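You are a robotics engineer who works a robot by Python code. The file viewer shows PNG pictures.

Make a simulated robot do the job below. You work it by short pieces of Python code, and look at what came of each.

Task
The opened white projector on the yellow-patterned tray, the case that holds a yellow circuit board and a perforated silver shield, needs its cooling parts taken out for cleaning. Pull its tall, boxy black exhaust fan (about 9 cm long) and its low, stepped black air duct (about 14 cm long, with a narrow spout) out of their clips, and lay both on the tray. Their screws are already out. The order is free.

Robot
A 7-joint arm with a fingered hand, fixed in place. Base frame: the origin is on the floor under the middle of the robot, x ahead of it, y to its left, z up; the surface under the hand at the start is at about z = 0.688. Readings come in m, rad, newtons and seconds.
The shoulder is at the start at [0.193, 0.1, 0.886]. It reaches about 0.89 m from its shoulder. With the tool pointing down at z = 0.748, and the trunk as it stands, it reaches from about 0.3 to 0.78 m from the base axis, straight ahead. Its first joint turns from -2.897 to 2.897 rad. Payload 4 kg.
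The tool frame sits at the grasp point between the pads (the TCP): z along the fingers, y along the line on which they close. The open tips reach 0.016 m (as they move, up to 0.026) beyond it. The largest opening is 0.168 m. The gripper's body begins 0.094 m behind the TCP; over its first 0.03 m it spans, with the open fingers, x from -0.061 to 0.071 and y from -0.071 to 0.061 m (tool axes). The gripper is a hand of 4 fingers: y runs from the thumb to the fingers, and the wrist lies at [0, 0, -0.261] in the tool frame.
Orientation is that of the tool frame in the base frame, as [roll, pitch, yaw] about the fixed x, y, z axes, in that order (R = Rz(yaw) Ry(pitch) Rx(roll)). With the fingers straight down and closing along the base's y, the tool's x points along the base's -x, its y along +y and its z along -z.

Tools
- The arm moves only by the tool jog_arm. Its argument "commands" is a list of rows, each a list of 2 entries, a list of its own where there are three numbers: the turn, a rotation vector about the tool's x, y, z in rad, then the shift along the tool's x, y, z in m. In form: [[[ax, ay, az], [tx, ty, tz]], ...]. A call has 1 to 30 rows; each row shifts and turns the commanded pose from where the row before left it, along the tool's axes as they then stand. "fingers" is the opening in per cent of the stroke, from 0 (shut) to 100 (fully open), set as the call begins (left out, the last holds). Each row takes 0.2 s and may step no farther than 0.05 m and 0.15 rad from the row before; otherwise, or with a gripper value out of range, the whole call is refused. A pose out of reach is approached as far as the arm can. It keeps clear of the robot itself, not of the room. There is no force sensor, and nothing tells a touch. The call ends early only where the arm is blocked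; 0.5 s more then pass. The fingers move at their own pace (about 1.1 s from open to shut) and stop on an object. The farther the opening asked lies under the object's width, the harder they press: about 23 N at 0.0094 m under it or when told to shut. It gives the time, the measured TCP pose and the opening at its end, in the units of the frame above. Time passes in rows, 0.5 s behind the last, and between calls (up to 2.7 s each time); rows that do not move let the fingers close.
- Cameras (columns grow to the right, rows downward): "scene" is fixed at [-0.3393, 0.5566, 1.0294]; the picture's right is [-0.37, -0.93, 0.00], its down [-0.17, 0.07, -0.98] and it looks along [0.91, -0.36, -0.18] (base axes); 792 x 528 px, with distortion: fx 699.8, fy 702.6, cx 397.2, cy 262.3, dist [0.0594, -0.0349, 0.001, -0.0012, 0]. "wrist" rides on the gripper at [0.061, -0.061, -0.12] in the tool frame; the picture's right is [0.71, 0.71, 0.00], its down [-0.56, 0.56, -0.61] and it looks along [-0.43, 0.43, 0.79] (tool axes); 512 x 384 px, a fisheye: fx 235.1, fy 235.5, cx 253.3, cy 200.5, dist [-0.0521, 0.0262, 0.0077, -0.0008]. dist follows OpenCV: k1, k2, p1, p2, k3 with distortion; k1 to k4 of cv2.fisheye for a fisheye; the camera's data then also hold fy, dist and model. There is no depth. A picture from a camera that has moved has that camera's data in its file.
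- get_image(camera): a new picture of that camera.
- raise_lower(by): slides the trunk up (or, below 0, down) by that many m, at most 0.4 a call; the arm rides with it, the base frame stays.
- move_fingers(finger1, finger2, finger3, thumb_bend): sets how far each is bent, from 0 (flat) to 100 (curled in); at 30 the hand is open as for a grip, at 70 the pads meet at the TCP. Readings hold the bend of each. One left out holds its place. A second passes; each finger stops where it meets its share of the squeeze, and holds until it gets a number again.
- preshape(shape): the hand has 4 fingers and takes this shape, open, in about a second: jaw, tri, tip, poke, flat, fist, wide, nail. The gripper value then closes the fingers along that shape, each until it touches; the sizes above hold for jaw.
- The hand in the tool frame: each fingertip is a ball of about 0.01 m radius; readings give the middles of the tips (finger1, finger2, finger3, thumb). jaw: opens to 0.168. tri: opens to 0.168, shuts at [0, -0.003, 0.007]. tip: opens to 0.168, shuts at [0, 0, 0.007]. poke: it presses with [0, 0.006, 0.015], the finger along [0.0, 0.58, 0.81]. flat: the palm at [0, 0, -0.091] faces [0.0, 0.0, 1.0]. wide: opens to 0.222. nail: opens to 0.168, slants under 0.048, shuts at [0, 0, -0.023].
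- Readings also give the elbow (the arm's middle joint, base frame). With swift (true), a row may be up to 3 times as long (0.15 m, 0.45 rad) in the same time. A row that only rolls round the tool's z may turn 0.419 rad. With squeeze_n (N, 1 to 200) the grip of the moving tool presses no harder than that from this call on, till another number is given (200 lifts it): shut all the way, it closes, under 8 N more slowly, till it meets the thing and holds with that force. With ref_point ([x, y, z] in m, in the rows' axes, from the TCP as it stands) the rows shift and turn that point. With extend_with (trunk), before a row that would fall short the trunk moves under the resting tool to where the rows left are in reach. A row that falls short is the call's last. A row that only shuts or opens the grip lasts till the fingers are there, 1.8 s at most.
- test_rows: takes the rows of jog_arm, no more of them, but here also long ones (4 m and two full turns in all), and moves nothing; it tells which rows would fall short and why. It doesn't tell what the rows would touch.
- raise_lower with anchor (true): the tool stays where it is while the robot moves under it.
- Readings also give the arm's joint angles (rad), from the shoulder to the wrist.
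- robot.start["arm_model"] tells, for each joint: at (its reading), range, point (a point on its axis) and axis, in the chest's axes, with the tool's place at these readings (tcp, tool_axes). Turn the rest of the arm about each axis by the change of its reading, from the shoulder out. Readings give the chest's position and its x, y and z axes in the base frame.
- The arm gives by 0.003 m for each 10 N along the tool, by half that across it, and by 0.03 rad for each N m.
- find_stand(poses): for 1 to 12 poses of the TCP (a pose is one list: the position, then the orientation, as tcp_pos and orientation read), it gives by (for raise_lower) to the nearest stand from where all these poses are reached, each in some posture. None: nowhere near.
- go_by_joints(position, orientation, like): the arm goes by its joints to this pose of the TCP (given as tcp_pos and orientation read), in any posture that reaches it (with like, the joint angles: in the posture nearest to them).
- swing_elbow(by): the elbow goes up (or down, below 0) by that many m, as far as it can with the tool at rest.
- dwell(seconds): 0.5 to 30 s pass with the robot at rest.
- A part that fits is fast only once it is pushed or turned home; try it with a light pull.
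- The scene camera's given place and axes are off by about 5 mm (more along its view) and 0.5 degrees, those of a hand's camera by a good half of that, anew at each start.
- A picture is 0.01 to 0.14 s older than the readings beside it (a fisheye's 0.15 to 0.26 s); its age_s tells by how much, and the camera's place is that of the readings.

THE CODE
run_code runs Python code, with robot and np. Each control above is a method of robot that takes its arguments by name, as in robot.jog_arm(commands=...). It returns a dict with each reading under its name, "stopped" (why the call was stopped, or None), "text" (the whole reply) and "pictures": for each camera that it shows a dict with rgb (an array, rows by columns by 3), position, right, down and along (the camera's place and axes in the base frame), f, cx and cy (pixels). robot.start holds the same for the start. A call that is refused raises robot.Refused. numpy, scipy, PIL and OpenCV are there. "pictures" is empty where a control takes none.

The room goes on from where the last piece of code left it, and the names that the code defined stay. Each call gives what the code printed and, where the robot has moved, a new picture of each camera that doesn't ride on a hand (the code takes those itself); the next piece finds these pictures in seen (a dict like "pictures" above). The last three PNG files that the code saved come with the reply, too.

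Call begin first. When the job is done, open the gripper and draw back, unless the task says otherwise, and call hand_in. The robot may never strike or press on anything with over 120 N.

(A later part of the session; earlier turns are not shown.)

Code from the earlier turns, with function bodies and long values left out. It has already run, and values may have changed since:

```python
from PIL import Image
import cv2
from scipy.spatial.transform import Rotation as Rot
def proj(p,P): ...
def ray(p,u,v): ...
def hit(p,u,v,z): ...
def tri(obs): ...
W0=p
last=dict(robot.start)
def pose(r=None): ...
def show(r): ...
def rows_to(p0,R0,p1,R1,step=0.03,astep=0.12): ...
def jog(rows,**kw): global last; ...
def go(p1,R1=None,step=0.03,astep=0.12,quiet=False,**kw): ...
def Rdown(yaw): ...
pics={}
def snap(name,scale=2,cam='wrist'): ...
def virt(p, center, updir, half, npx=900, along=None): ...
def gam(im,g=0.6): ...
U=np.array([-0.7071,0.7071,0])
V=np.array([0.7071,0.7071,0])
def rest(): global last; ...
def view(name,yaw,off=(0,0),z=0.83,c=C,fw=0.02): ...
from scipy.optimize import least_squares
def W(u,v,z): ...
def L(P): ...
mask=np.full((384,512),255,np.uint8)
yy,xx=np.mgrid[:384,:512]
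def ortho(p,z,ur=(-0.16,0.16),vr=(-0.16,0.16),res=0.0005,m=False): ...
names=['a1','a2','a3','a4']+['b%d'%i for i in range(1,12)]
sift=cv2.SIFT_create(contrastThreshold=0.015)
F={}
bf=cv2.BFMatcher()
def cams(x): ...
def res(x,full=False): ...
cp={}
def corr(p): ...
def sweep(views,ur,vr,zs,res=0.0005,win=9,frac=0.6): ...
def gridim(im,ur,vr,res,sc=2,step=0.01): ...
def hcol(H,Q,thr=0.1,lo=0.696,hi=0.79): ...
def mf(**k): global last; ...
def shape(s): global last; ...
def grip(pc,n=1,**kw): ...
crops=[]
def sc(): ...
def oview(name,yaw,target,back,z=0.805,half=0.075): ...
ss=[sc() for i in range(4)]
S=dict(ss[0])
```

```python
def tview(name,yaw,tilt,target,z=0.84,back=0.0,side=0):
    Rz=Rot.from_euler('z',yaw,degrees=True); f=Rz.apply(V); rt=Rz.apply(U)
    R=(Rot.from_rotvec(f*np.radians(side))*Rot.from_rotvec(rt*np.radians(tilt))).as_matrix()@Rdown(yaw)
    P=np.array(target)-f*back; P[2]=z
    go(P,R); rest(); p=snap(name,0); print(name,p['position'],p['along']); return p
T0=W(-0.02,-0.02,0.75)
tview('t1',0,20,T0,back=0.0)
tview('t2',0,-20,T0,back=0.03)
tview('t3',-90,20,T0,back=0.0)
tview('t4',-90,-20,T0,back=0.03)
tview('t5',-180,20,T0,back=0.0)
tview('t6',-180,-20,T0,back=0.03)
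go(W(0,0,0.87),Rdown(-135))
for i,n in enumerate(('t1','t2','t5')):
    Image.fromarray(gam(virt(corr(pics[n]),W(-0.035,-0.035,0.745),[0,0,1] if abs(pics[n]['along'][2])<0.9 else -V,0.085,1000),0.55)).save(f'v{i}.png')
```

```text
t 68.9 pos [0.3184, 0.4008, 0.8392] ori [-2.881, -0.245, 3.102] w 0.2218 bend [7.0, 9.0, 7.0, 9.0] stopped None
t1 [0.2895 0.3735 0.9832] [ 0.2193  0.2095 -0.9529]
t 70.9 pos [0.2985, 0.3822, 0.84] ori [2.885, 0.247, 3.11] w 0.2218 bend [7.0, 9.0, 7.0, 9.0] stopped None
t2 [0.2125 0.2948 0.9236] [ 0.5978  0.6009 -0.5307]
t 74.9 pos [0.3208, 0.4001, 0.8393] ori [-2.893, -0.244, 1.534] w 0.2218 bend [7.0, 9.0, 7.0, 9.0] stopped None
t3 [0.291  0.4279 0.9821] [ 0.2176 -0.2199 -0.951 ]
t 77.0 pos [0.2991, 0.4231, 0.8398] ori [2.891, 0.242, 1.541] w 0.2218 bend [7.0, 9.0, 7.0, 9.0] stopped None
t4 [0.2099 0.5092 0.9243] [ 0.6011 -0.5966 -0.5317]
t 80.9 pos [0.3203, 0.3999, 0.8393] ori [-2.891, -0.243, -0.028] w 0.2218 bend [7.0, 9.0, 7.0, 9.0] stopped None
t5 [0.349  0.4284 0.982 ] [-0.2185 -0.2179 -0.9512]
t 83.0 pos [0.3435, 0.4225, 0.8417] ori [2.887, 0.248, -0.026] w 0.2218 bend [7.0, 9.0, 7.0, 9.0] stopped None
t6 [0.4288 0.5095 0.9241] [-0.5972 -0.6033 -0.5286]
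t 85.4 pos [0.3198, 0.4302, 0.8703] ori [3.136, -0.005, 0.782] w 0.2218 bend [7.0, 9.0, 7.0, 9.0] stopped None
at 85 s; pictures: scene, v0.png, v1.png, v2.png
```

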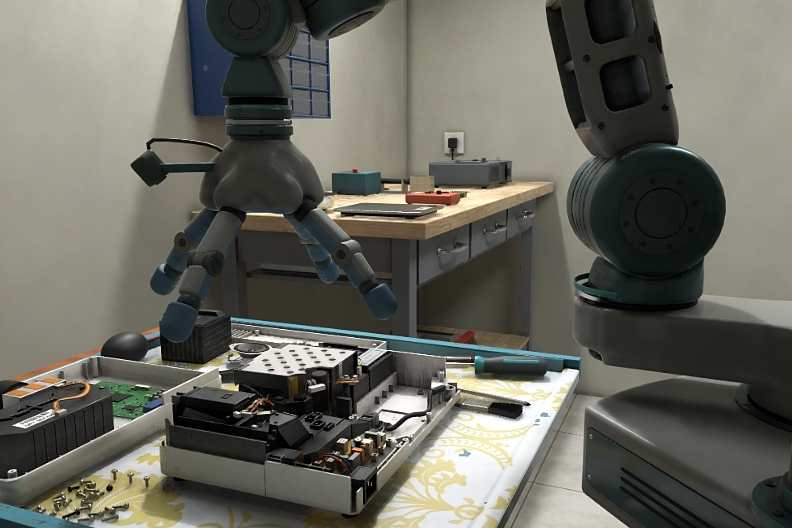

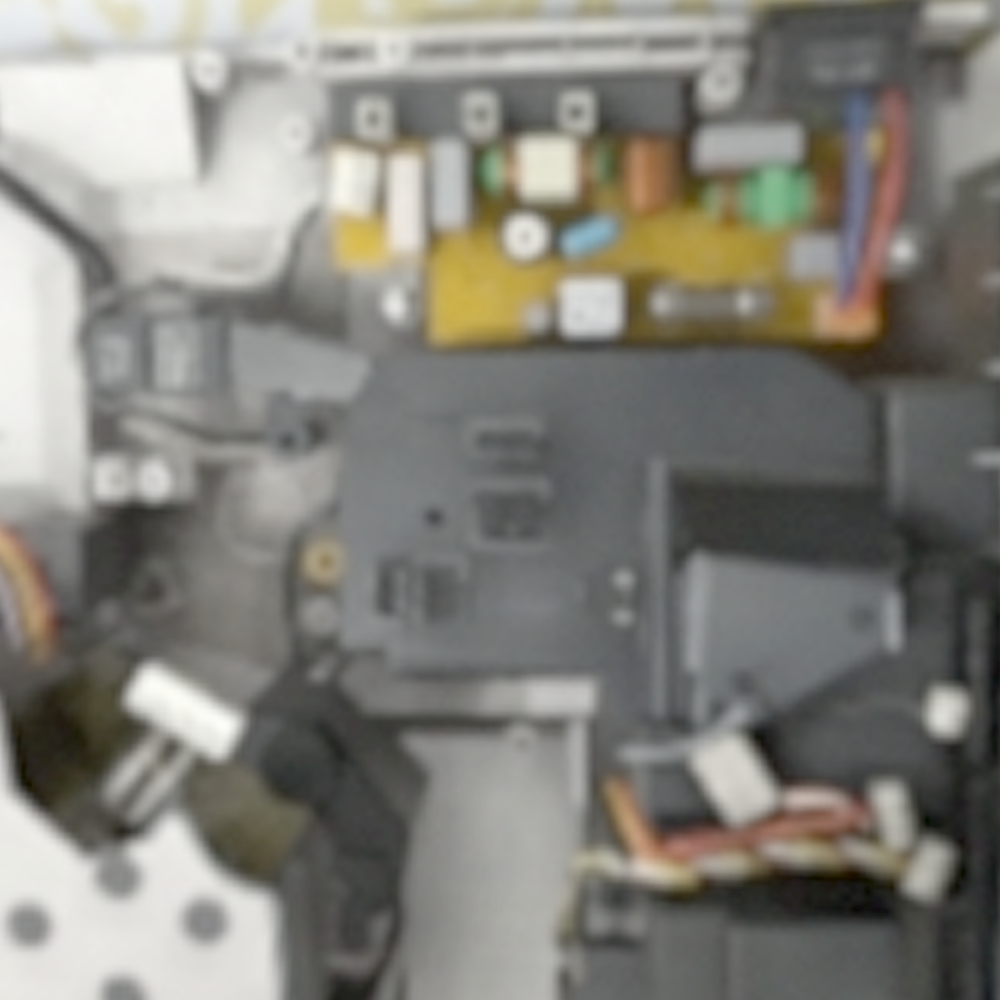

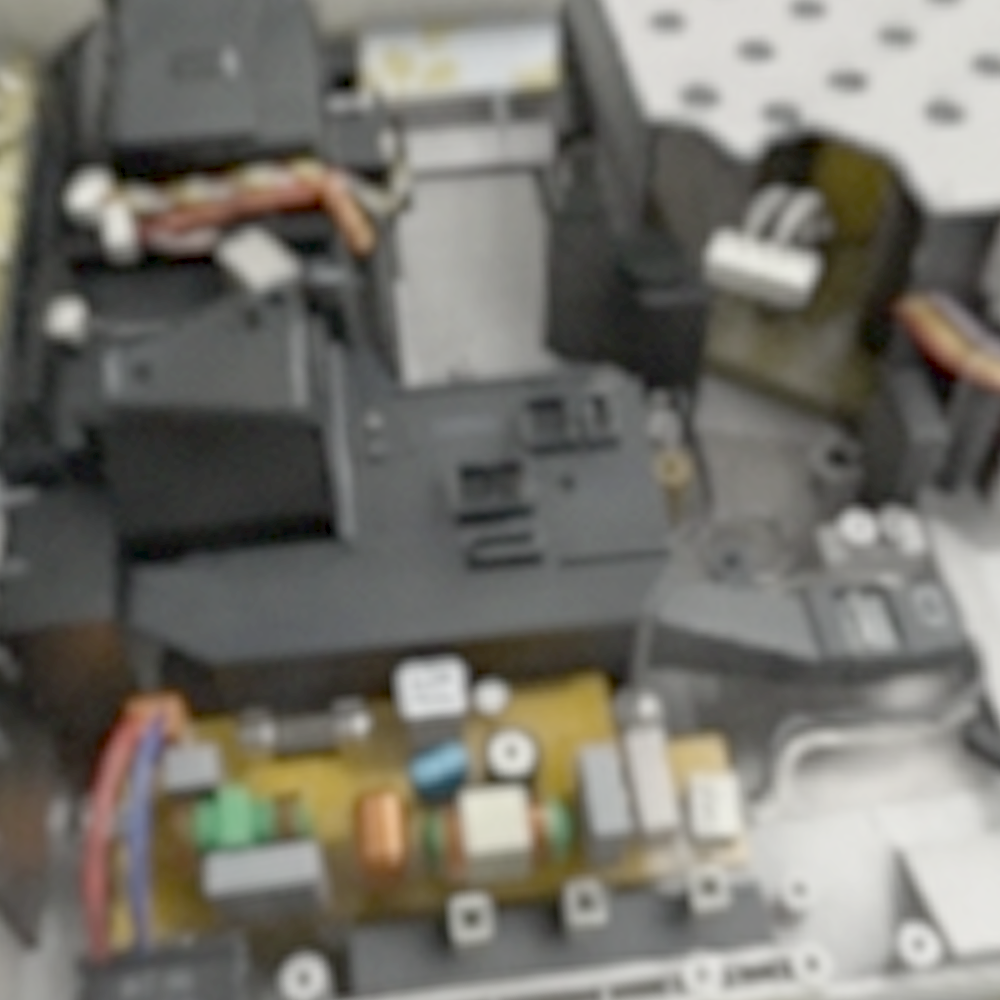

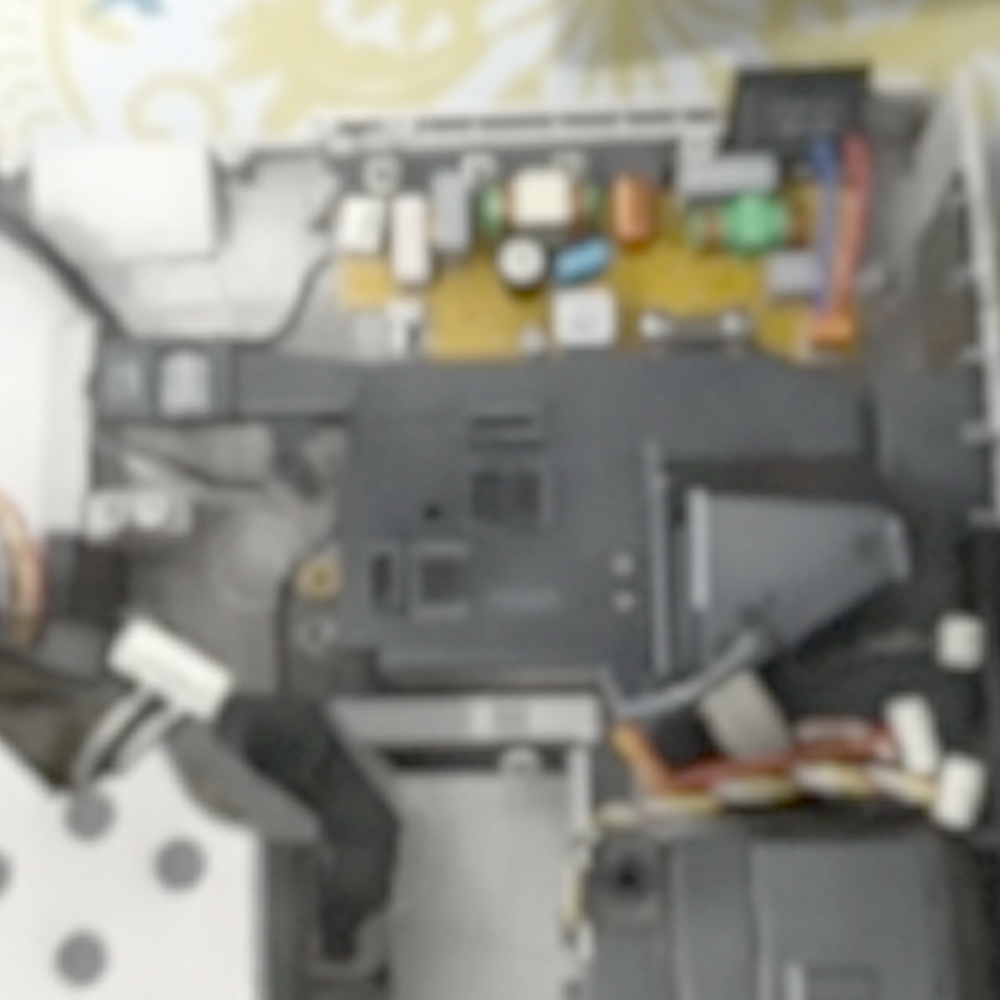

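```python
maskj=mask.copy()
maskw=np.full((384,512),255,np.uint8)
cv2.fillPoly(maskw,[np.array([(44,75),(60,47),(95,47),(104,70),(103,115),(114,140),(112,160),(158,258),(182,270),(192,305),(230,310),(245,290),(315,284),(328,275),(335,255),(350,250),(388,150),(382,130),(390,110),(386,70),(400,48),(440,50),(455,90),(462,170),(430,300),(430,384),(70,384),(72,290),(44,170)],np.int32)],0)
maskw[np.hypot(xx-253,yy-200)>245]=0; maskw[:2]=0
for n in names: pics[n]['mask']=maskj
new=['o1','o2','o3','o4','t1','t2','t3','t4','t5','t6']
for n in new: pics[n]['mask']=maskw
def ortho(p,z,ur=(-0.16,0.16),vr=(-0.16,0.16),res=0.0005,m=False):
    us=np.arange(ur[0],ur[1],res);vs=np.arange(vr[0],vr[1],res)
    uv=proj(p,W(us[None,:],vs[:,None],z)).astype(np.float32)
    im=cv2.remap(p['rgb'],uv[...,0],uv[...,1],cv2.INTER_CUBIC)
    if m: return im,cv2.remap(p.get('mask',maskw),uv[...,0],uv[...,1],cv2.INTER_NEAREST),uv
    return im
names=names+new
for n in new:
    im,m,uv=ortho(pics[n],0.72,(-0.2,0.2),(-0.2,0.2),0.0005,True)
    g=cv2.cvtColor(gam(im),cv2.COLOR_RGB2GRAY)
    k,d=sift.detectAndCompute(g,cv2.erode(m,np.ones((15,15))))
    xy=np.array([q.pt for q in k],np.float32)
    px=cv2.remap(uv,xy[None,:,0],xy[None,:,1],cv2.INTER_LINEAR)[0]
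    F[n]=(px,d,np.array([ray(pics[n],*q) for q in px]))
M=[]
for i,a in enumerate(names):
    for b in names[i+1:]:
        for m1,m2 in bf.knnMatch(F[a][1],F[b][1],k=2):
            if m1.distance<0.7*m2.distance:
                da=F[a][2][m1.queryIdx];db=F[b][2][m1.trainIdx]
                nrm=np.cross(da,db);s_=np.linalg.norm(nrm)
                if s_<0.1: continue
                dp=pics[b]['position']-pics[a]['position']
                e=dp@nrm/s_; t=np.cross(dp,db)@nrm/s_**2
                X=pics[a]['position']+t*da
                if abs(e)<0.007 and 0.66<X[2]<0.8: M.append((names.index(a),names.index(b),da,db,X,e))
ia=np.array([m[0] for m in M]);ib=np.array([m[1] for m in M])
Rc=np.array([np.stack([pics[n]['right'],pics[n]['down'],pics[n]['along']],1) for n in names]);Pc=np.array([pics[n]['position'] for n in names])
ca=np.einsum('nij,ni->nj',Rc[ia],np.array([m[2] for m in M]));cb=np.einsum('nij,ni->nj',Rc[ib],np.array([m[3] for m in M]))
resid=res if callable(res) else None
sol=least_squares(resid,np.zeros(6+6*len(names)),x_scale=0.001,max_nfev=40)
print(len(M),sol.x[:6]); print(np.abs(sol.x[6:].reshape(-1,6)).max(0))
e,X,s_=resid(sol.x,True); print(np.median(abs(e)))
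ok=(abs(e)<0.002)&(s_>0.25)
h,b=np.histogram(X[ok,2],bins=np.arange(0.67,0.79,0.002)); print([(round(bb,3),hh) for bb,hh in zip(b.tolist(),h.tolist()) if hh])
Rr,Pr=cams(sol.x); mountR=Rot.from_rotvec(sol.x[:3]).as_matrix(); mountT=sol.x[3:6].copy()
for i,n in enumerate(names):
    q=dict(pics[n]); q['position']=Pr[i]; q['right'],q['down'],q['along']=Rr[i].T; cp[n]=q
```

```text
7734 [ 1.72139222e-03  3.61520281e-03 -5.08399150e-06  4.51622325e-04
 -1.70196294e-03  1.42731310e-03]
[0.0031522  0.00181693 0.00137874 0.00083686 0.00101059 0.00104339]
0.0006461156433079224
[(0.688, 1), (0.69, 3), (0.692, 1), (0.694, 12), (0.696, 35), (0.698, 807), (0.7, 859), (0.702, 178), (0.704, 15), (0.706, 6), (0.708, 6), (0.71, 6), (0.712, 9), (0.714, 14), (0.716, 23), (0.718, 32), (0.72, 16), (0.722, 28), (0.724, 26), (0.726, 37), (0.728, 40), (0.73, 34), (0.732, 26), (0.734, 15), (0.736, 24), (0.738, 85), (0.74, 23), (0.742, 15), (0.744, 36), (0.746, 21), (0.748, 26), (0.75, 2), (0.754, 4), (0.756, 4), (0.76, 9), (0.762, 20), (0.764, 124), (0.766, 144), (0.768, 30), (0.77, 84), (0.772, 186), (0.774, 140), (0.776, 350), (0.778, 173), (0.78, 65), (0.782, 1)]
at 85 s; pictures: none, as the robot has not moved
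```

```python
def meanortho(ns,z,ur,vr,rs=0.00025):
    A=0;N=0
    for n in ns:
        im,m,_=ortho(cp[n],z,ur,vr,rs,True); m=(m>0)[...,None]
        A=A+im.astype(float)*m;N=N+m
    return (A/np.maximum(N,1)).astype(np.uint8)
def stretch(im,hi=150,g=0.7): return (255*np.clip(im/hi,0,1)**g).astype(np.uint8)
ur=(-0.04,0.065);vr=(-0.005,0.11)
a=gridim(stretch(meanortho(names[1:],0.778,ur,vr)),ur,vr,0.00025)
b=gridim(stretch(meanortho(names[1:],0.763,ur,vr)),ur,vr,0.00025)
Image.fromarray(np.hstack([a,b])).save('fan.png')
ur=(-0.125,0.055);vr=(-0.1,0.025)
Image.fromarray(gridim(stretch(meanortho(names[1:],0.744,ur,vr)),ur,vr,0.00025)).save('duct.png')
ur=(-0.125,0.06);vr=(-0.1,0.105)
H,Q,col=sweep([cp[n] for n in names[1:]],ur,vr,np.arange(0.708,0.786,0.001),win=7)
Image.fromarray(gridim(hcol(H,Q,0.08),ur,vr,0.0005,sc=3)).save('h.png')
Hur,Hvr=ur,vr
def hz(u,v,r=2):
    i=int((v/1000-Hvr[0])/0.0005);j=int((u/1000-Hur[0])/0.0005)
    return round(float(np.median(H[i-r:i+r+1,j-r:j+r+1])),4)
for nm,(u,v) in dict(fanmark=(8,41),fanmark2=(17,41),fanedge=(29,60),fanedgeL=(-8,60),ledge=(-14,55),ledge2=(-14,30),wall=(41,50),wall2=(50,50),ductpin=(-13,-22),ducthole=(-46,-32),ductedge=(-40,-60),ductedge2=(-40,-5),conn=(-20,-68),cyl=(-30,-80),small=(-28,-67),post=(-54,-70),grey=(-40,2),grey2=(-28,2),wedge=(-3,-25),fuse=(-6,-68),board=(-42,-68)).items(): print(nm,hz(u,v),end='; ')
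```

```text
fanmark 0.782; fanmark2 0.78; fanedge 0.779; fanedgeL 0.777; ledge 0.757; ledge2 0.753; wall 0.765; wall2 0.763; ductpin 0.745; ducthole 0.743; ductedge 0.739; ductedge2 0.732; conn 0.736; cyl 0.738; small 0.735; post 0.729; grey 0.729; grey2 0.733; wedge 0.766; fuse 0.734; board 0.725;
at 85 s; pictures: fan.png, duct.png, h.png
```

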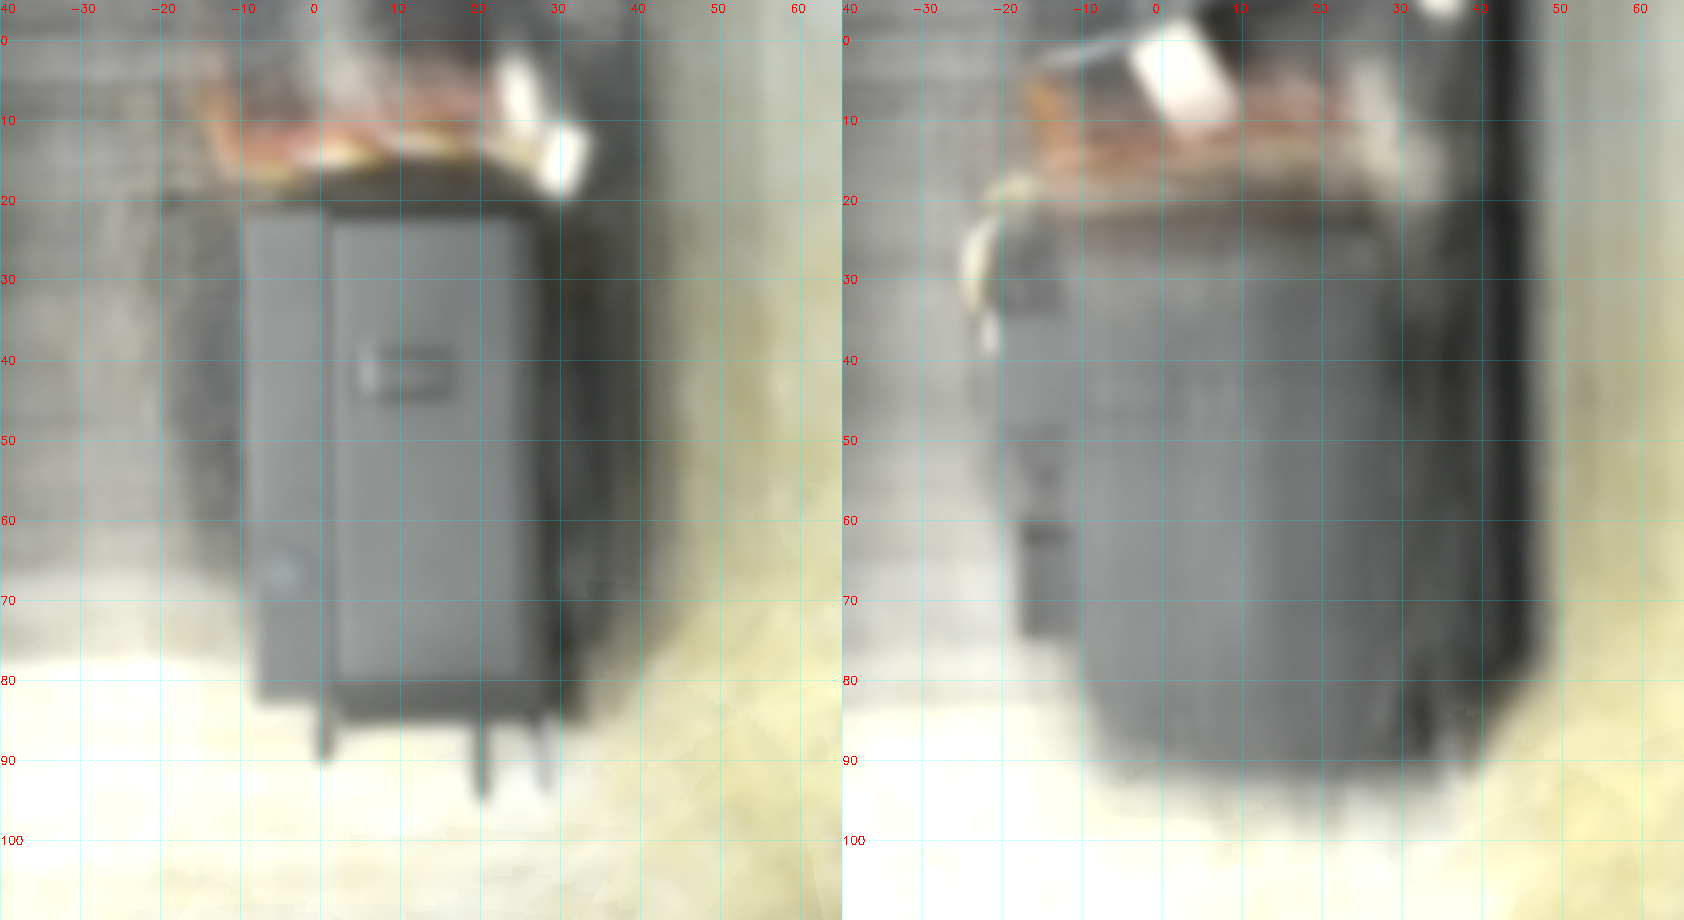

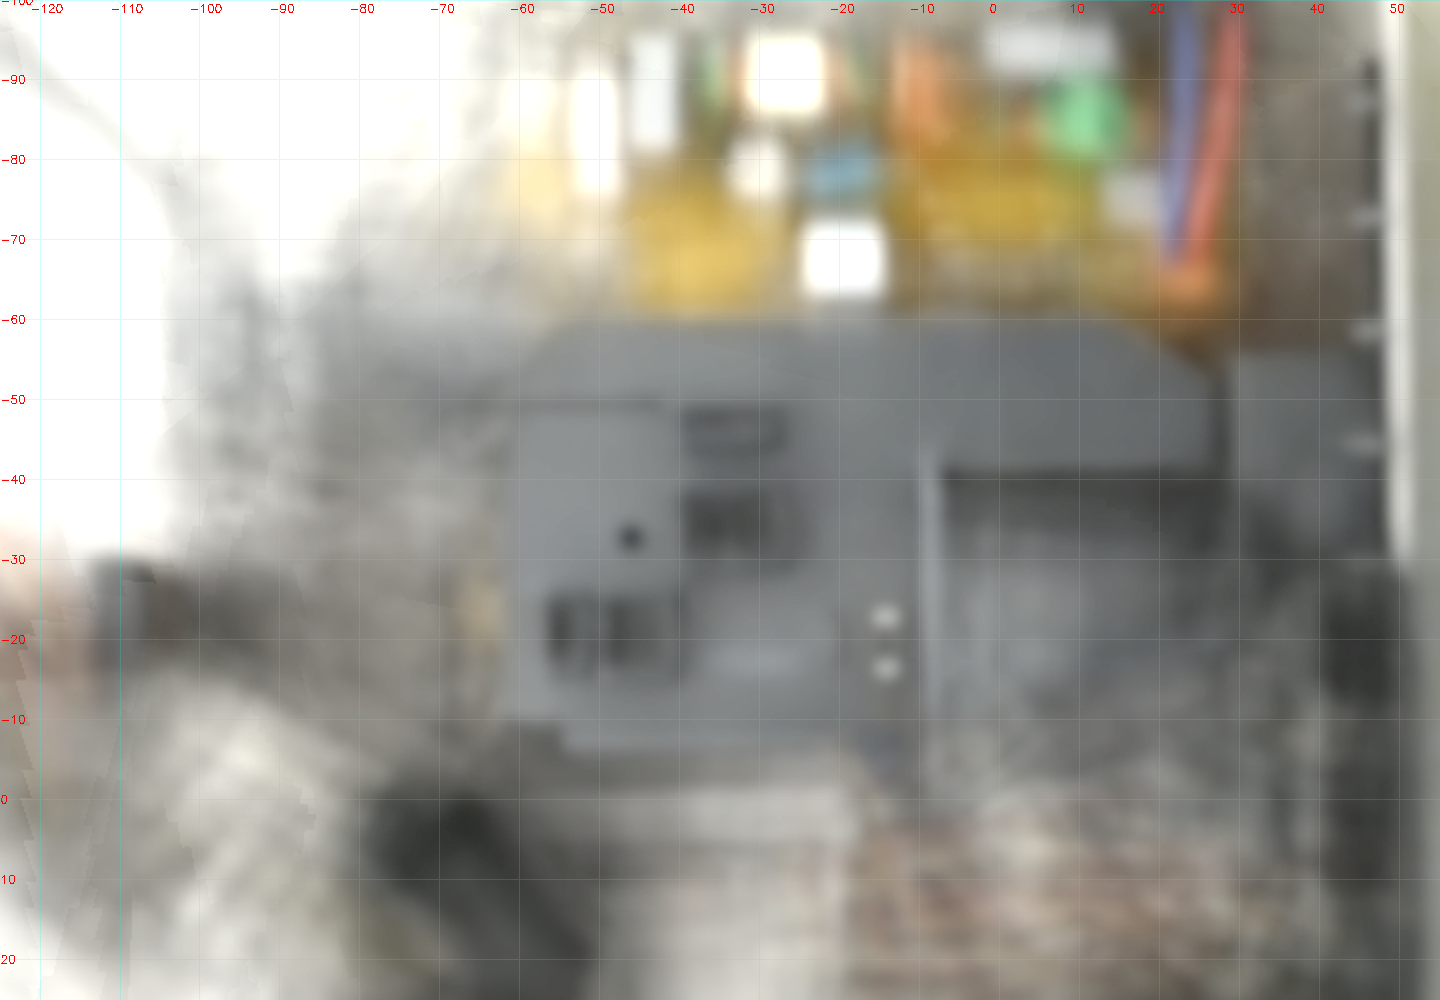

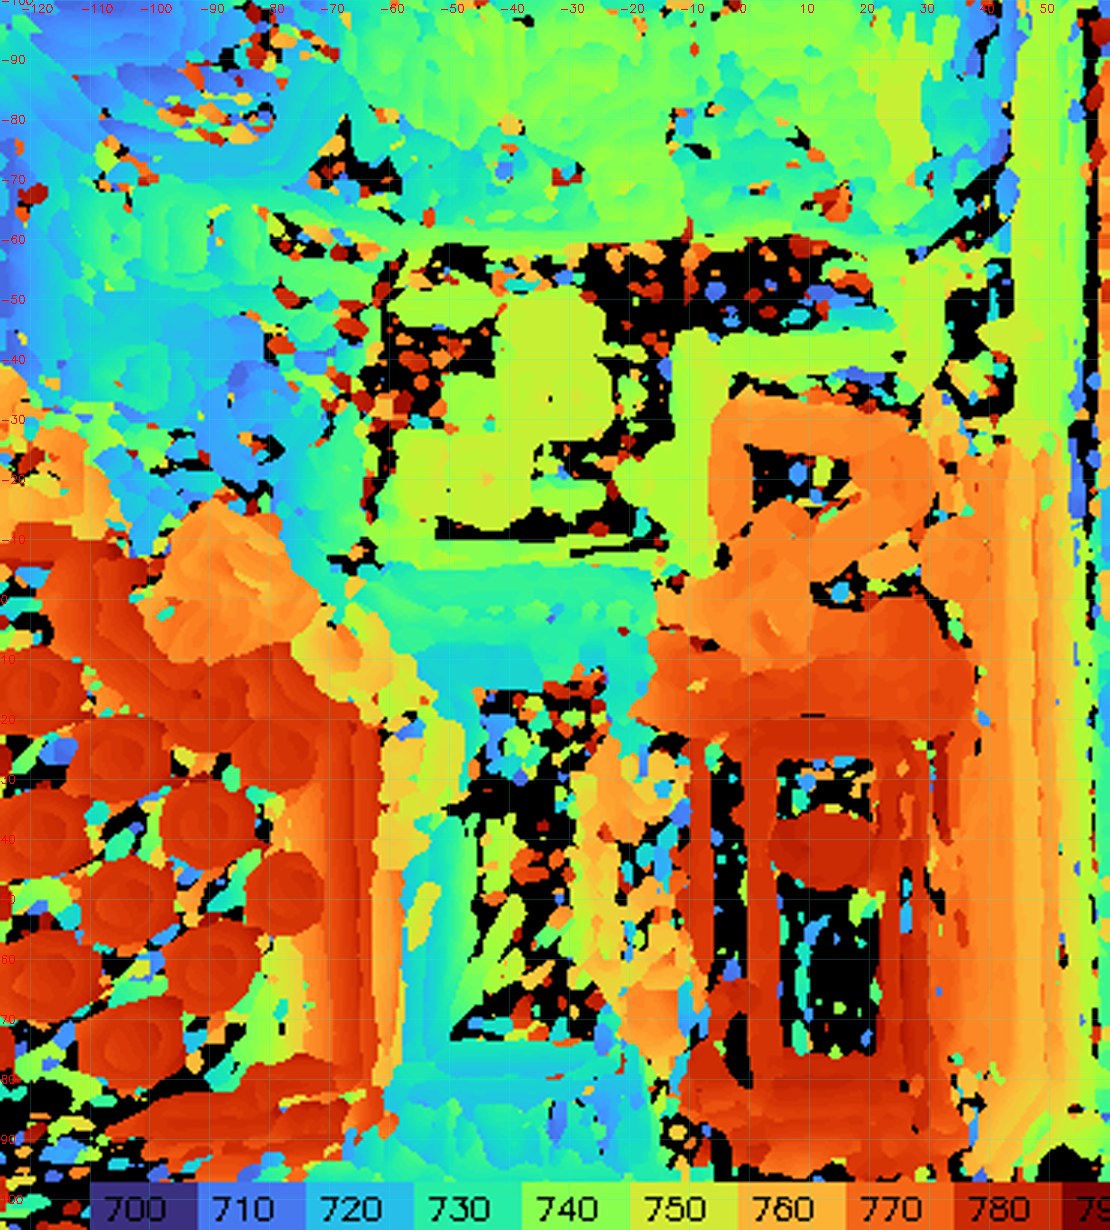

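```python
W0['mask']=maskj; cp['a0']=corr(W0)
ur=(-0.42,0.2);vr=(-0.3,0.36)
A=[]
for n in ('a0','a1','t1','t5','t6'):
    im,m,_=ortho(cp[n],0.70,ur,vr,0.001,True); im[m==0]=0; A.append(im)
im=A[0].copy()
for b in A[1:]:
    k=(im.sum(2)==0); im[k]=b[k]
Image.fromarray(gridim(im,ur,vr,0.001,sc=2,step=0.05)).save('tray.png')
ur=(-0.12,0.16);vr=(0.05,0.3)
H2,Q2,col2=sweep([cp[n] for n in ('a0','a1','a2','a3','a4','b1','b6','b9','b11','t1','o4','b5')],ur,vr,np.arange(0.696,0.80,0.002),res=0.001,win=7)
Image.fromarray(np.hstack([gridim(hcol(H2,Q2,0.04),ur,vr,0.001,sc=3,step=0.02),gridim(gam(ortho(cp['a1'],0.755,ur,vr,0.001)),ur,vr,0.001,sc=3,step=0.02)])).save('h2.png')
```

```text
at 85 s; pictures: tray.png, h2.png
```

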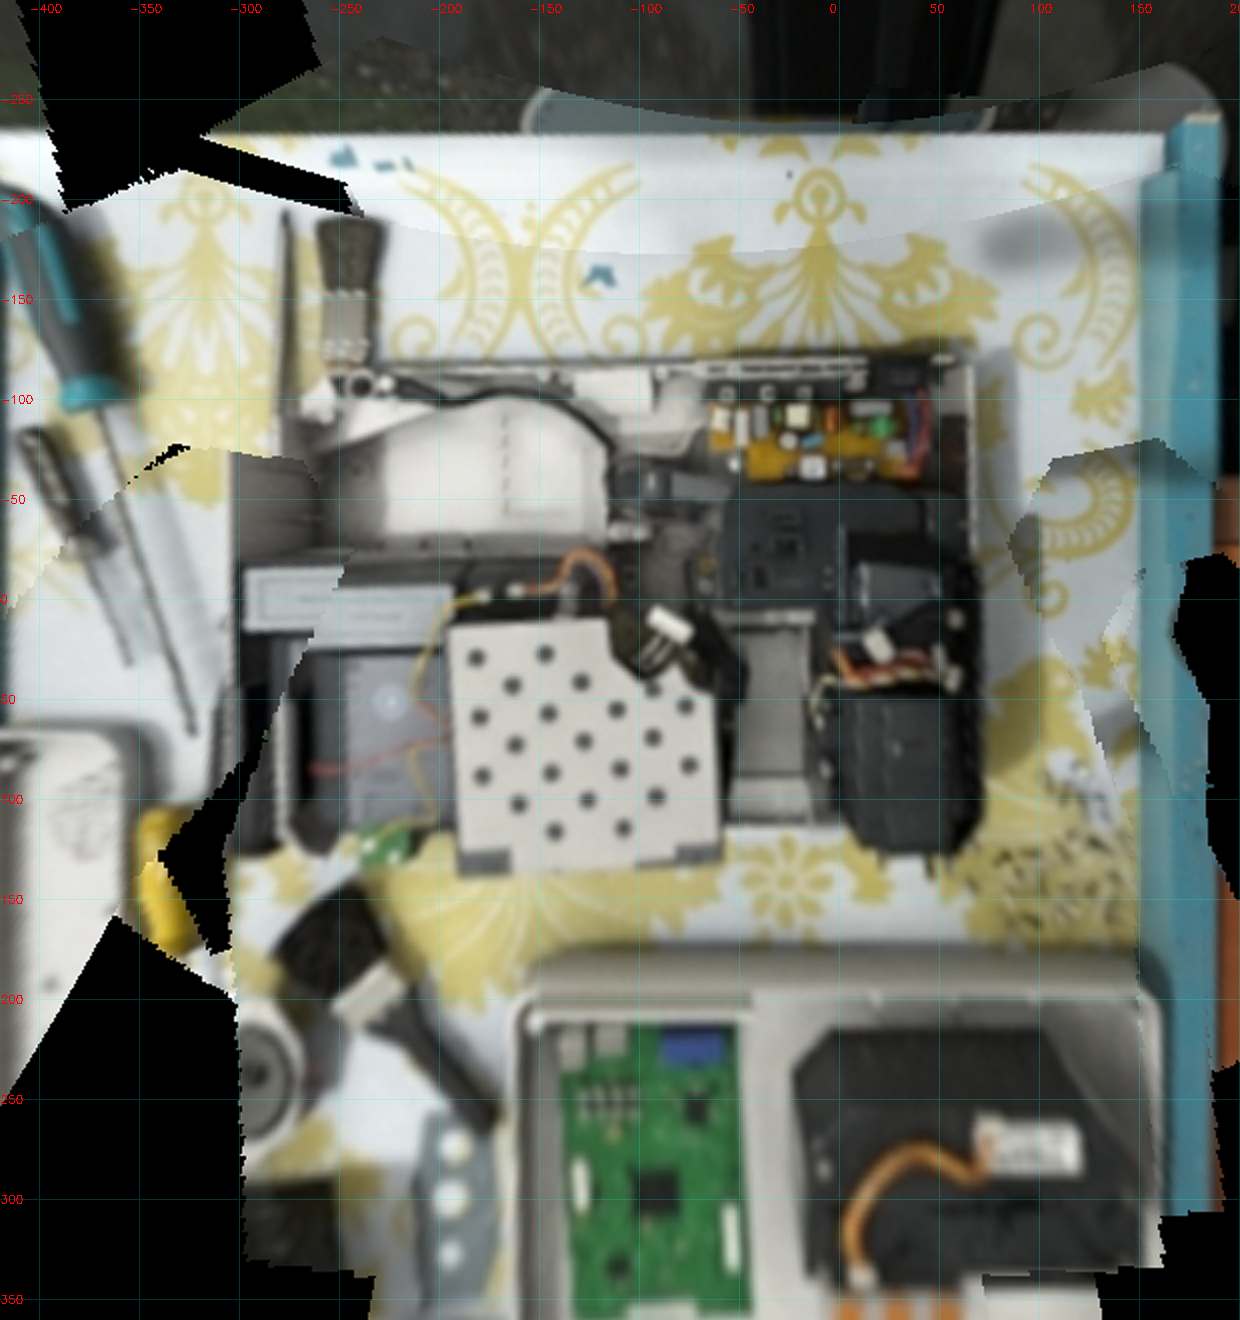

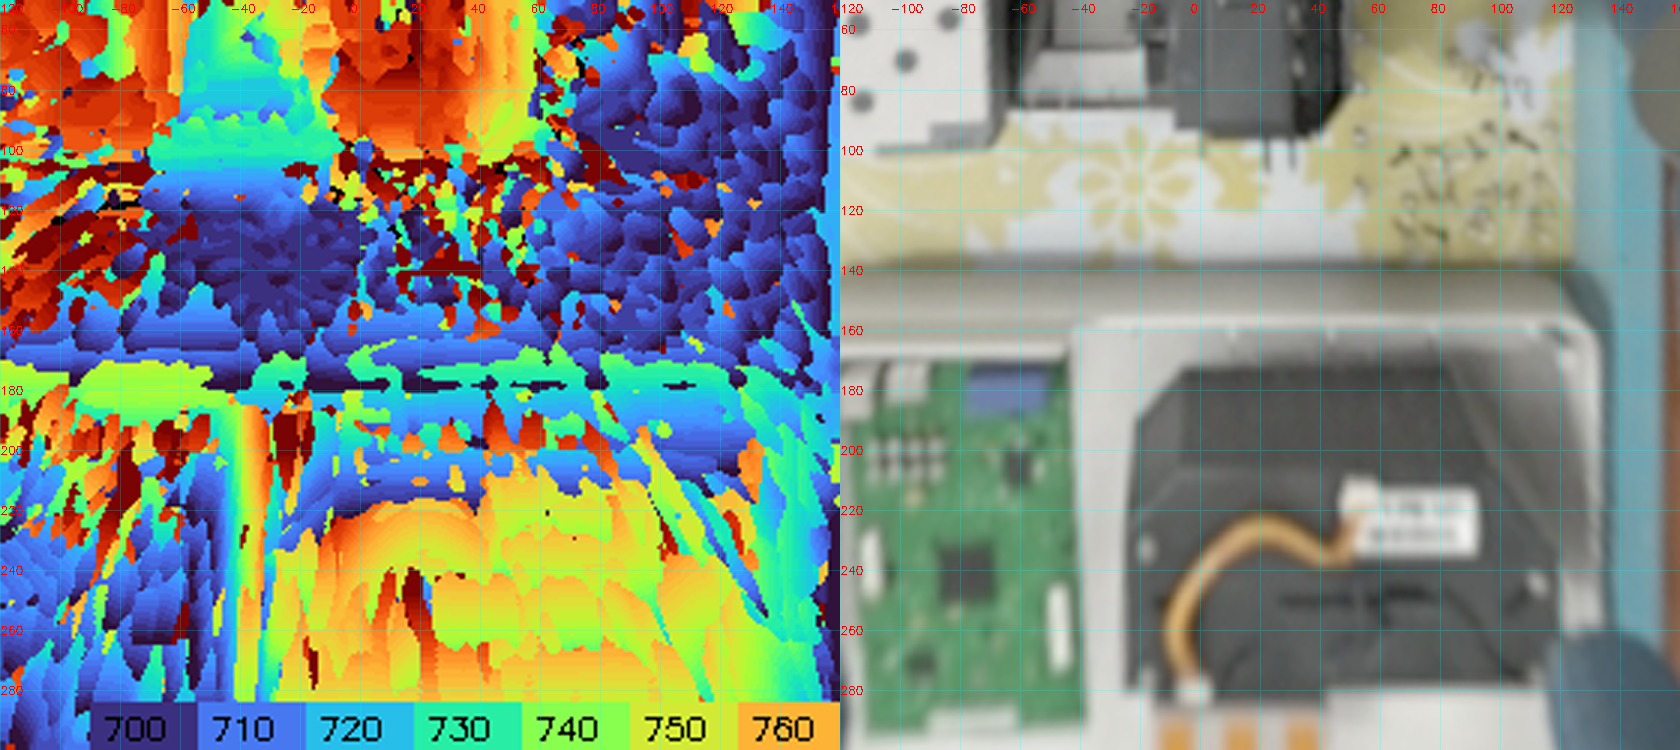

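```python
def tips(r=None):
    r=r or last; p,R=pose(r); return L(p+np.array(r['fingertips'])@R.T)
def st(tag=''):
    p,R=pose(); print(tag,'tcp',(L(p)*1000).round(1),'w',last['width'],'bend',last['bend'],'tilt',np.degrees(np.arccos(-R[2,2])).round(2),'f2',(tips()[1]*1000).round(1),'th',(tips()[3]*1000).round(1))
def fine(P,R,n=2,tol=0.0005,**kw):
    for i in range(n):
        p,R0=pose()
        if i and np.linalg.norm(p-P)<tol and Rot.from_matrix(R0.T@R).magnitude()<0.004: break
        go(P,R,quiet=True,**kw)
    st('fine')
shape('tip')
RF=Rdown(-135)
go(W(0.0095,0.052,0.83),RF,fingers=29)
fine(W(0.0095,0.052,0.81),RF,3)
for i in range(3): grip(29); st()
def sview(name,c,half=0.09,g=0.55,n=2):
    ss=[sc() for i in range(n)]
    S=dict(ss[0]); S['rgb']=np.mean([q['rgb'] for q in ss],0).astype(np.uint8)
    Image.fromarray(gam(virt(S,c,[0,0,1],half,1000),g)).save(name+'.png'); return S
sview('s',W(0.01,0.05,0.78))
p=snap('w')
```

```text
tip [4.0, 29.0, 4.0, 31.0] [[0.124, -0.0001, -0.0127], [0.0, 0.0933, 0.0056], [-0.124, -0.0008, -0.013], [0.0002, -0.0947, 0.0064]] 0.166 None
t 87.4 pos [0.3513, 0.473, 0.8281] ori [-3.138, 0.004, 0.79] w 0.0984 bend [4.0, 46.0, 4.0, 47.0] stopped None
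fine tcp [  9.3  53.2 809.4] w 0.0488 bend [4.0, 58.0, 4.0, 59.0] tilt 0.21 f2 [-24.2  53.2 803.3] th [ 43.6  53.5 802.3]
29 [4.0, 58.0, 4.0, 59.0] [[0.1237, 0.0005, -0.0136], [-0.0001, 0.0336, 0.006], [-0.1244, 0.0001, -0.0125], [0.0005, -0.0342, 0.0072]] 0.0488 [0.3511, 0.4744, 0.8091]
 tcp [  9.4  53.4 809.1] w 0.0488 bend [4.0, 58.0, 4.0, 59.0] tilt 0.21 f2 [-24.2  53.4 803. ] th [ 43.6  53.7 802. ]
29 [4.0, 58.0, 4.0, 59.0] [[0.1237, 0.0005, -0.0136], [-0.0001, 0.0336, 0.006], [-0.1244, 0.0001, -0.0125], [0.0005, -0.0342, 0.0072]] 0.0488 [0.3511, 0.4744, 0.8091]
 tcp [  9.4  53.4 809.1] w 0.0488 bend [4.0, 58.0, 4.0, 59.0] tilt 0.21 f2 [-24.2  53.4 803. ] th [ 43.6  53.7 802. ]
29 [4.0, 58.0, 4.0, 59.0] [[0.1237, 0.0005, -0.0136], [-0.0001, 0.0336, 0.006], [-0.1244, 0.0001, -0.0125], [0.0005, -0.0342, 0.0072]] 0.0488 [0.3511, 0.4743, 0.8091]
 tcp [  9.3  53.3 809.1] w 0.0488 bend [4.0, 58.0, 4.0, 59.0] tilt 0.21 f2 [-24.2  53.4 803. ] th [ 43.6  53.7 802. ]
at 91 s; pictures: scene, s.png, w.png
```

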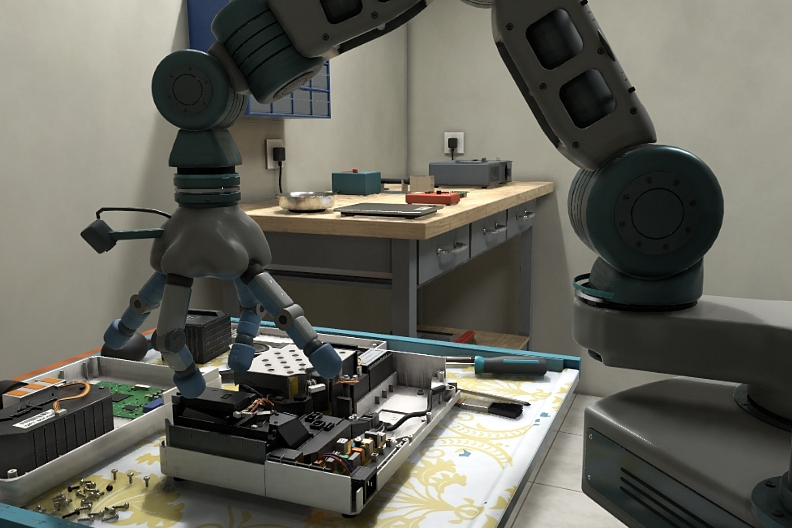

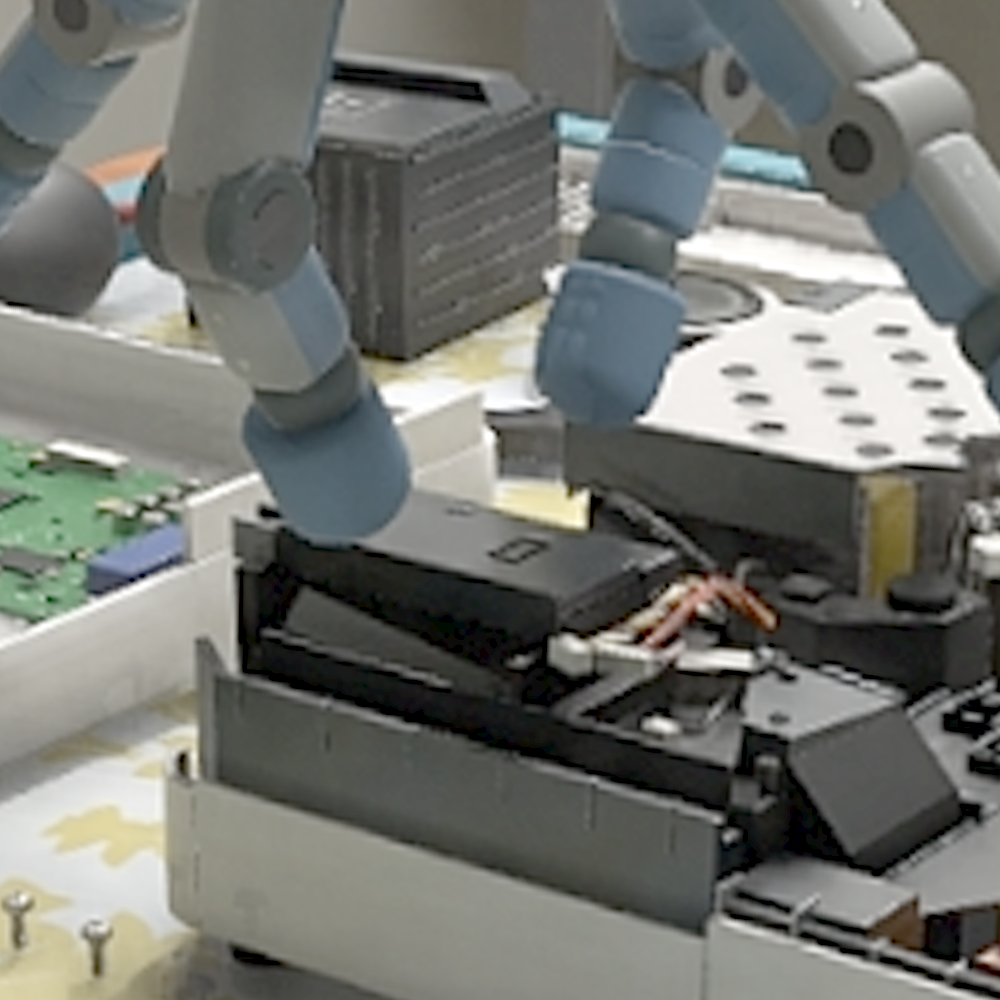

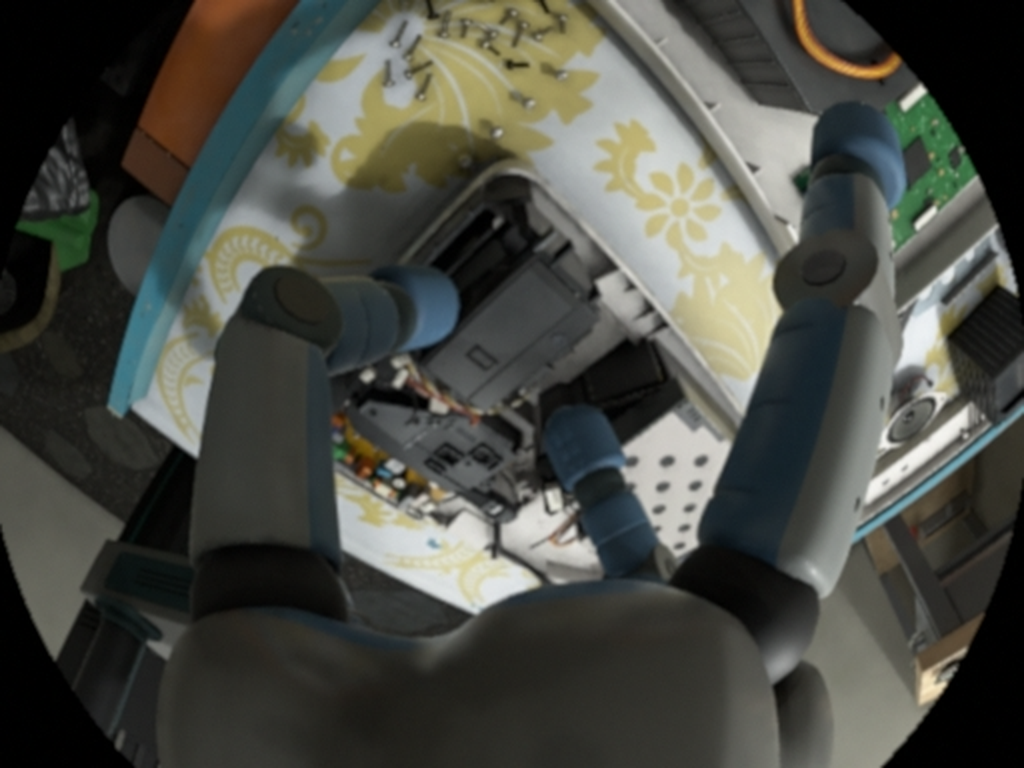

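```python
def dz(d,n=1,**kw):
    # straight vertical shift of the commanded pose
    p,R=pose(); return jog([[[0,0,0],(R.T@np.array([0,0,d/n])).tolist()]]*n,**kw)
def shift(du=0,dv=0,dzz=0,n=1,**kw):
    p,R=pose(); return jog([[[0,0,0],(R.T@(U*du+V*dv+np.array([0,0,dzz]))/n).tolist()]]*n,**kw)
grip(27); st()
dz(-0.015,3); st()
for i in range(4):
    dz(-0.0025); st()
S=sview('s',W(0.01,0.05,0.775),0.06)
p=snap('w',0); p=corr(p)
Image.fromarray(gam(virt(p,W(0.01,0.05,0.775),[0,0,1],0.06,1000),0.55)).save('w.png')
```

```text
27 [6.0, 61.0, 6.0, 60.0] [[0.1222, 0.0009, -0.0114], [0.0001, 0.029, 0.0055], [-0.1222, 0.0, -0.0116], [0.0003, -0.0298, 0.0061]] 0.0444 [0.3511, 0.4744, 0.8091]
 tcp [  9.4  53.4 809.1] w 0.0444 bend [6.0, 61.0, 6.0, 60.0] tilt 0.21 f2 [-19.6  53.6 803.5] th [ 39.2  53.5 803.1]
 tcp [  9.5  51.4 793.7] w 0.0467 bend [5.0, 59.0, 5.0, 59.0] tilt 0.24 f2 [-22.9  51.4 788.2] th [ 42.1  50.2 787.1]
 tcp [  9.8  53.2 791.9] w 0.0467 bend [5.0, 59.0, 5.0, 59.0] tilt 0.24 f2 [-22.7  53.2 786.4] th [ 42.3  52.  785.3]
 tcp [  8.8  52.  789.5] w 0.0467 bend [5.0, 59.0, 5.0, 59.0] tilt 0.21 f2 [-23.7  52.1 784. ] th [ 41.3  50.9 782.9]
 tcp [  7.2  50.3 787.2] w 0.0467 bend [5.0, 59.0, 5.0, 59.0] tilt 0.21 f2 [-25.3  50.4 781.7] th [ 39.7  49.2 780.6]
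 tcp [  7.7  52.  784.9] w 0.0467 bend [5.0, 59.0, 5.0, 59.0] tilt 0.21 f2 [-24.8  52.  779.4] th [ 40.2  50.8 778.3]
at 94 s; pictures: scene, s.png, w.png
```

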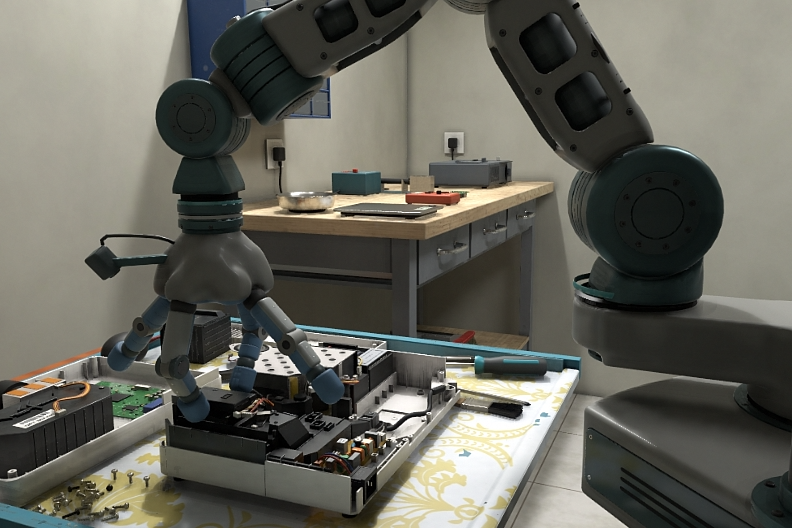

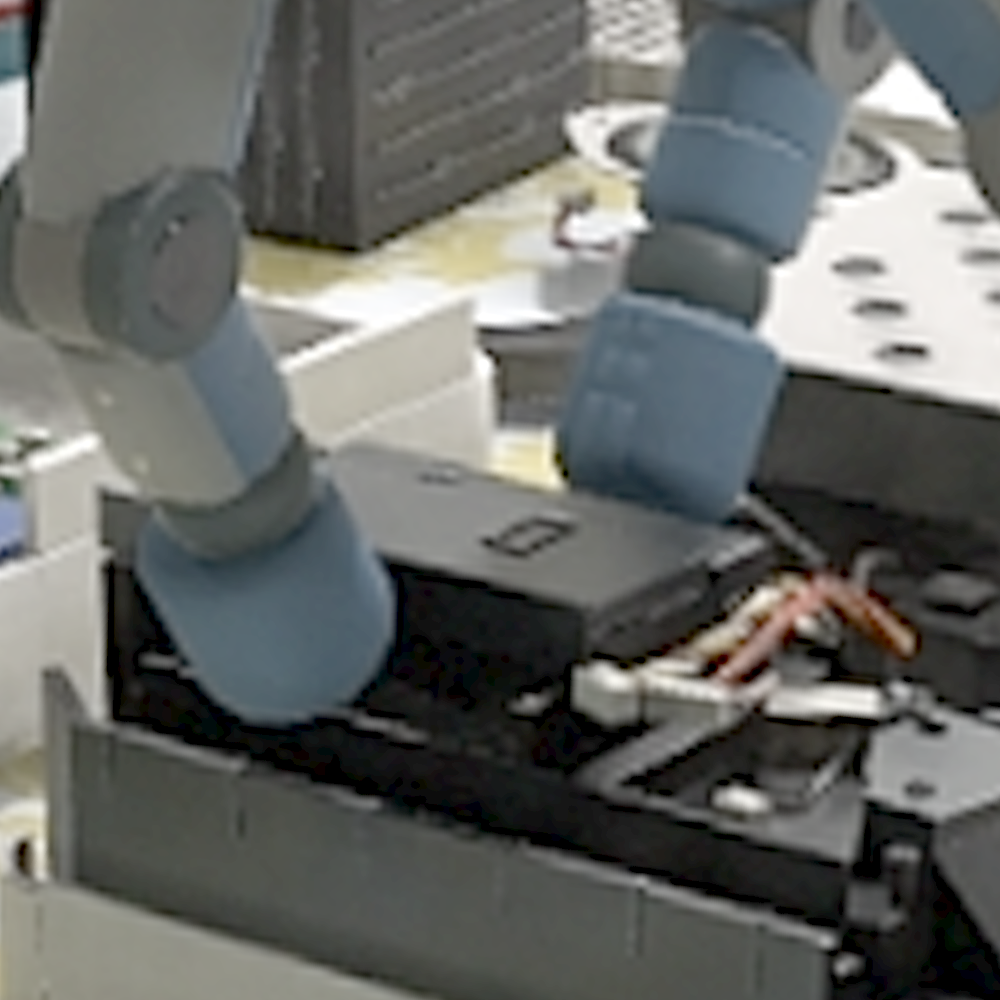

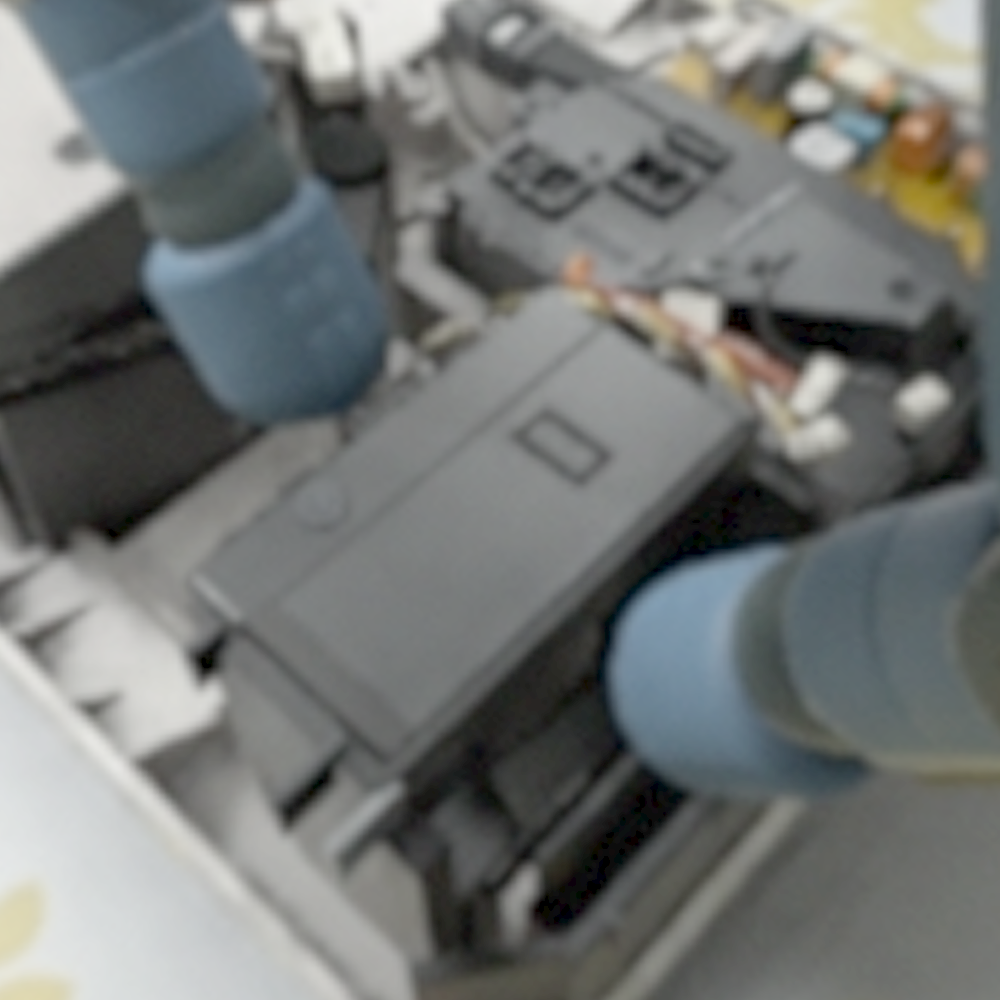

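```python
shift(du=0.0015,dzz=-0.003); st()
shift(dzz=-0.001); st()
S=sview('s0',W(0.01,0.05,0.775),0.06)
grip(0,n=6,squeeze_n=6); st()
S=sview('s',W(0.01,0.05,0.775),0.06)
p=snap('w',0); p=corr(p)
Image.fromarray(gam(virt(p,W(0.01,0.05,0.775),[0,0,1],0.06,1000),0.55)).save('w.png')
```

```text
tcp [  9.1  52.  783.1] w 0.0467 bend [5.0, 59.0, 5.0, 59.0] tilt 0.21 f2 [-23.4  52.1 777.6] th [ 41.6  50.9 776.5]
 tcp [ 10.5  53.2 779.8] w 0.0467 bend [5.0, 59.0, 5.0, 59.0] tilt 0.21 f2 [-21.9  53.3 774.3] th [ 43.1  52.1 773.2]
0 [26.0, 61.0, 26.0, 60.0] [[0.0996, 0.0, 0.0038], [-0.0006, 0.0291, 0.0065], [-0.0991, 0.0003, 0.0043], [-0.0001, -0.0283, 0.0056]] 0.041 [0.3497, 0.4752, 0.7801]
 tcp [ 11.   53.  780.1] w 0.041 bend [26.0, 61.0, 26.0, 60.0] tilt 0.07 f2 [-18.1  52.3 773.6] th [ 39.3  53.  774.5]
at 100 s; pictures: scene, s0.png, s.png, w.png
```

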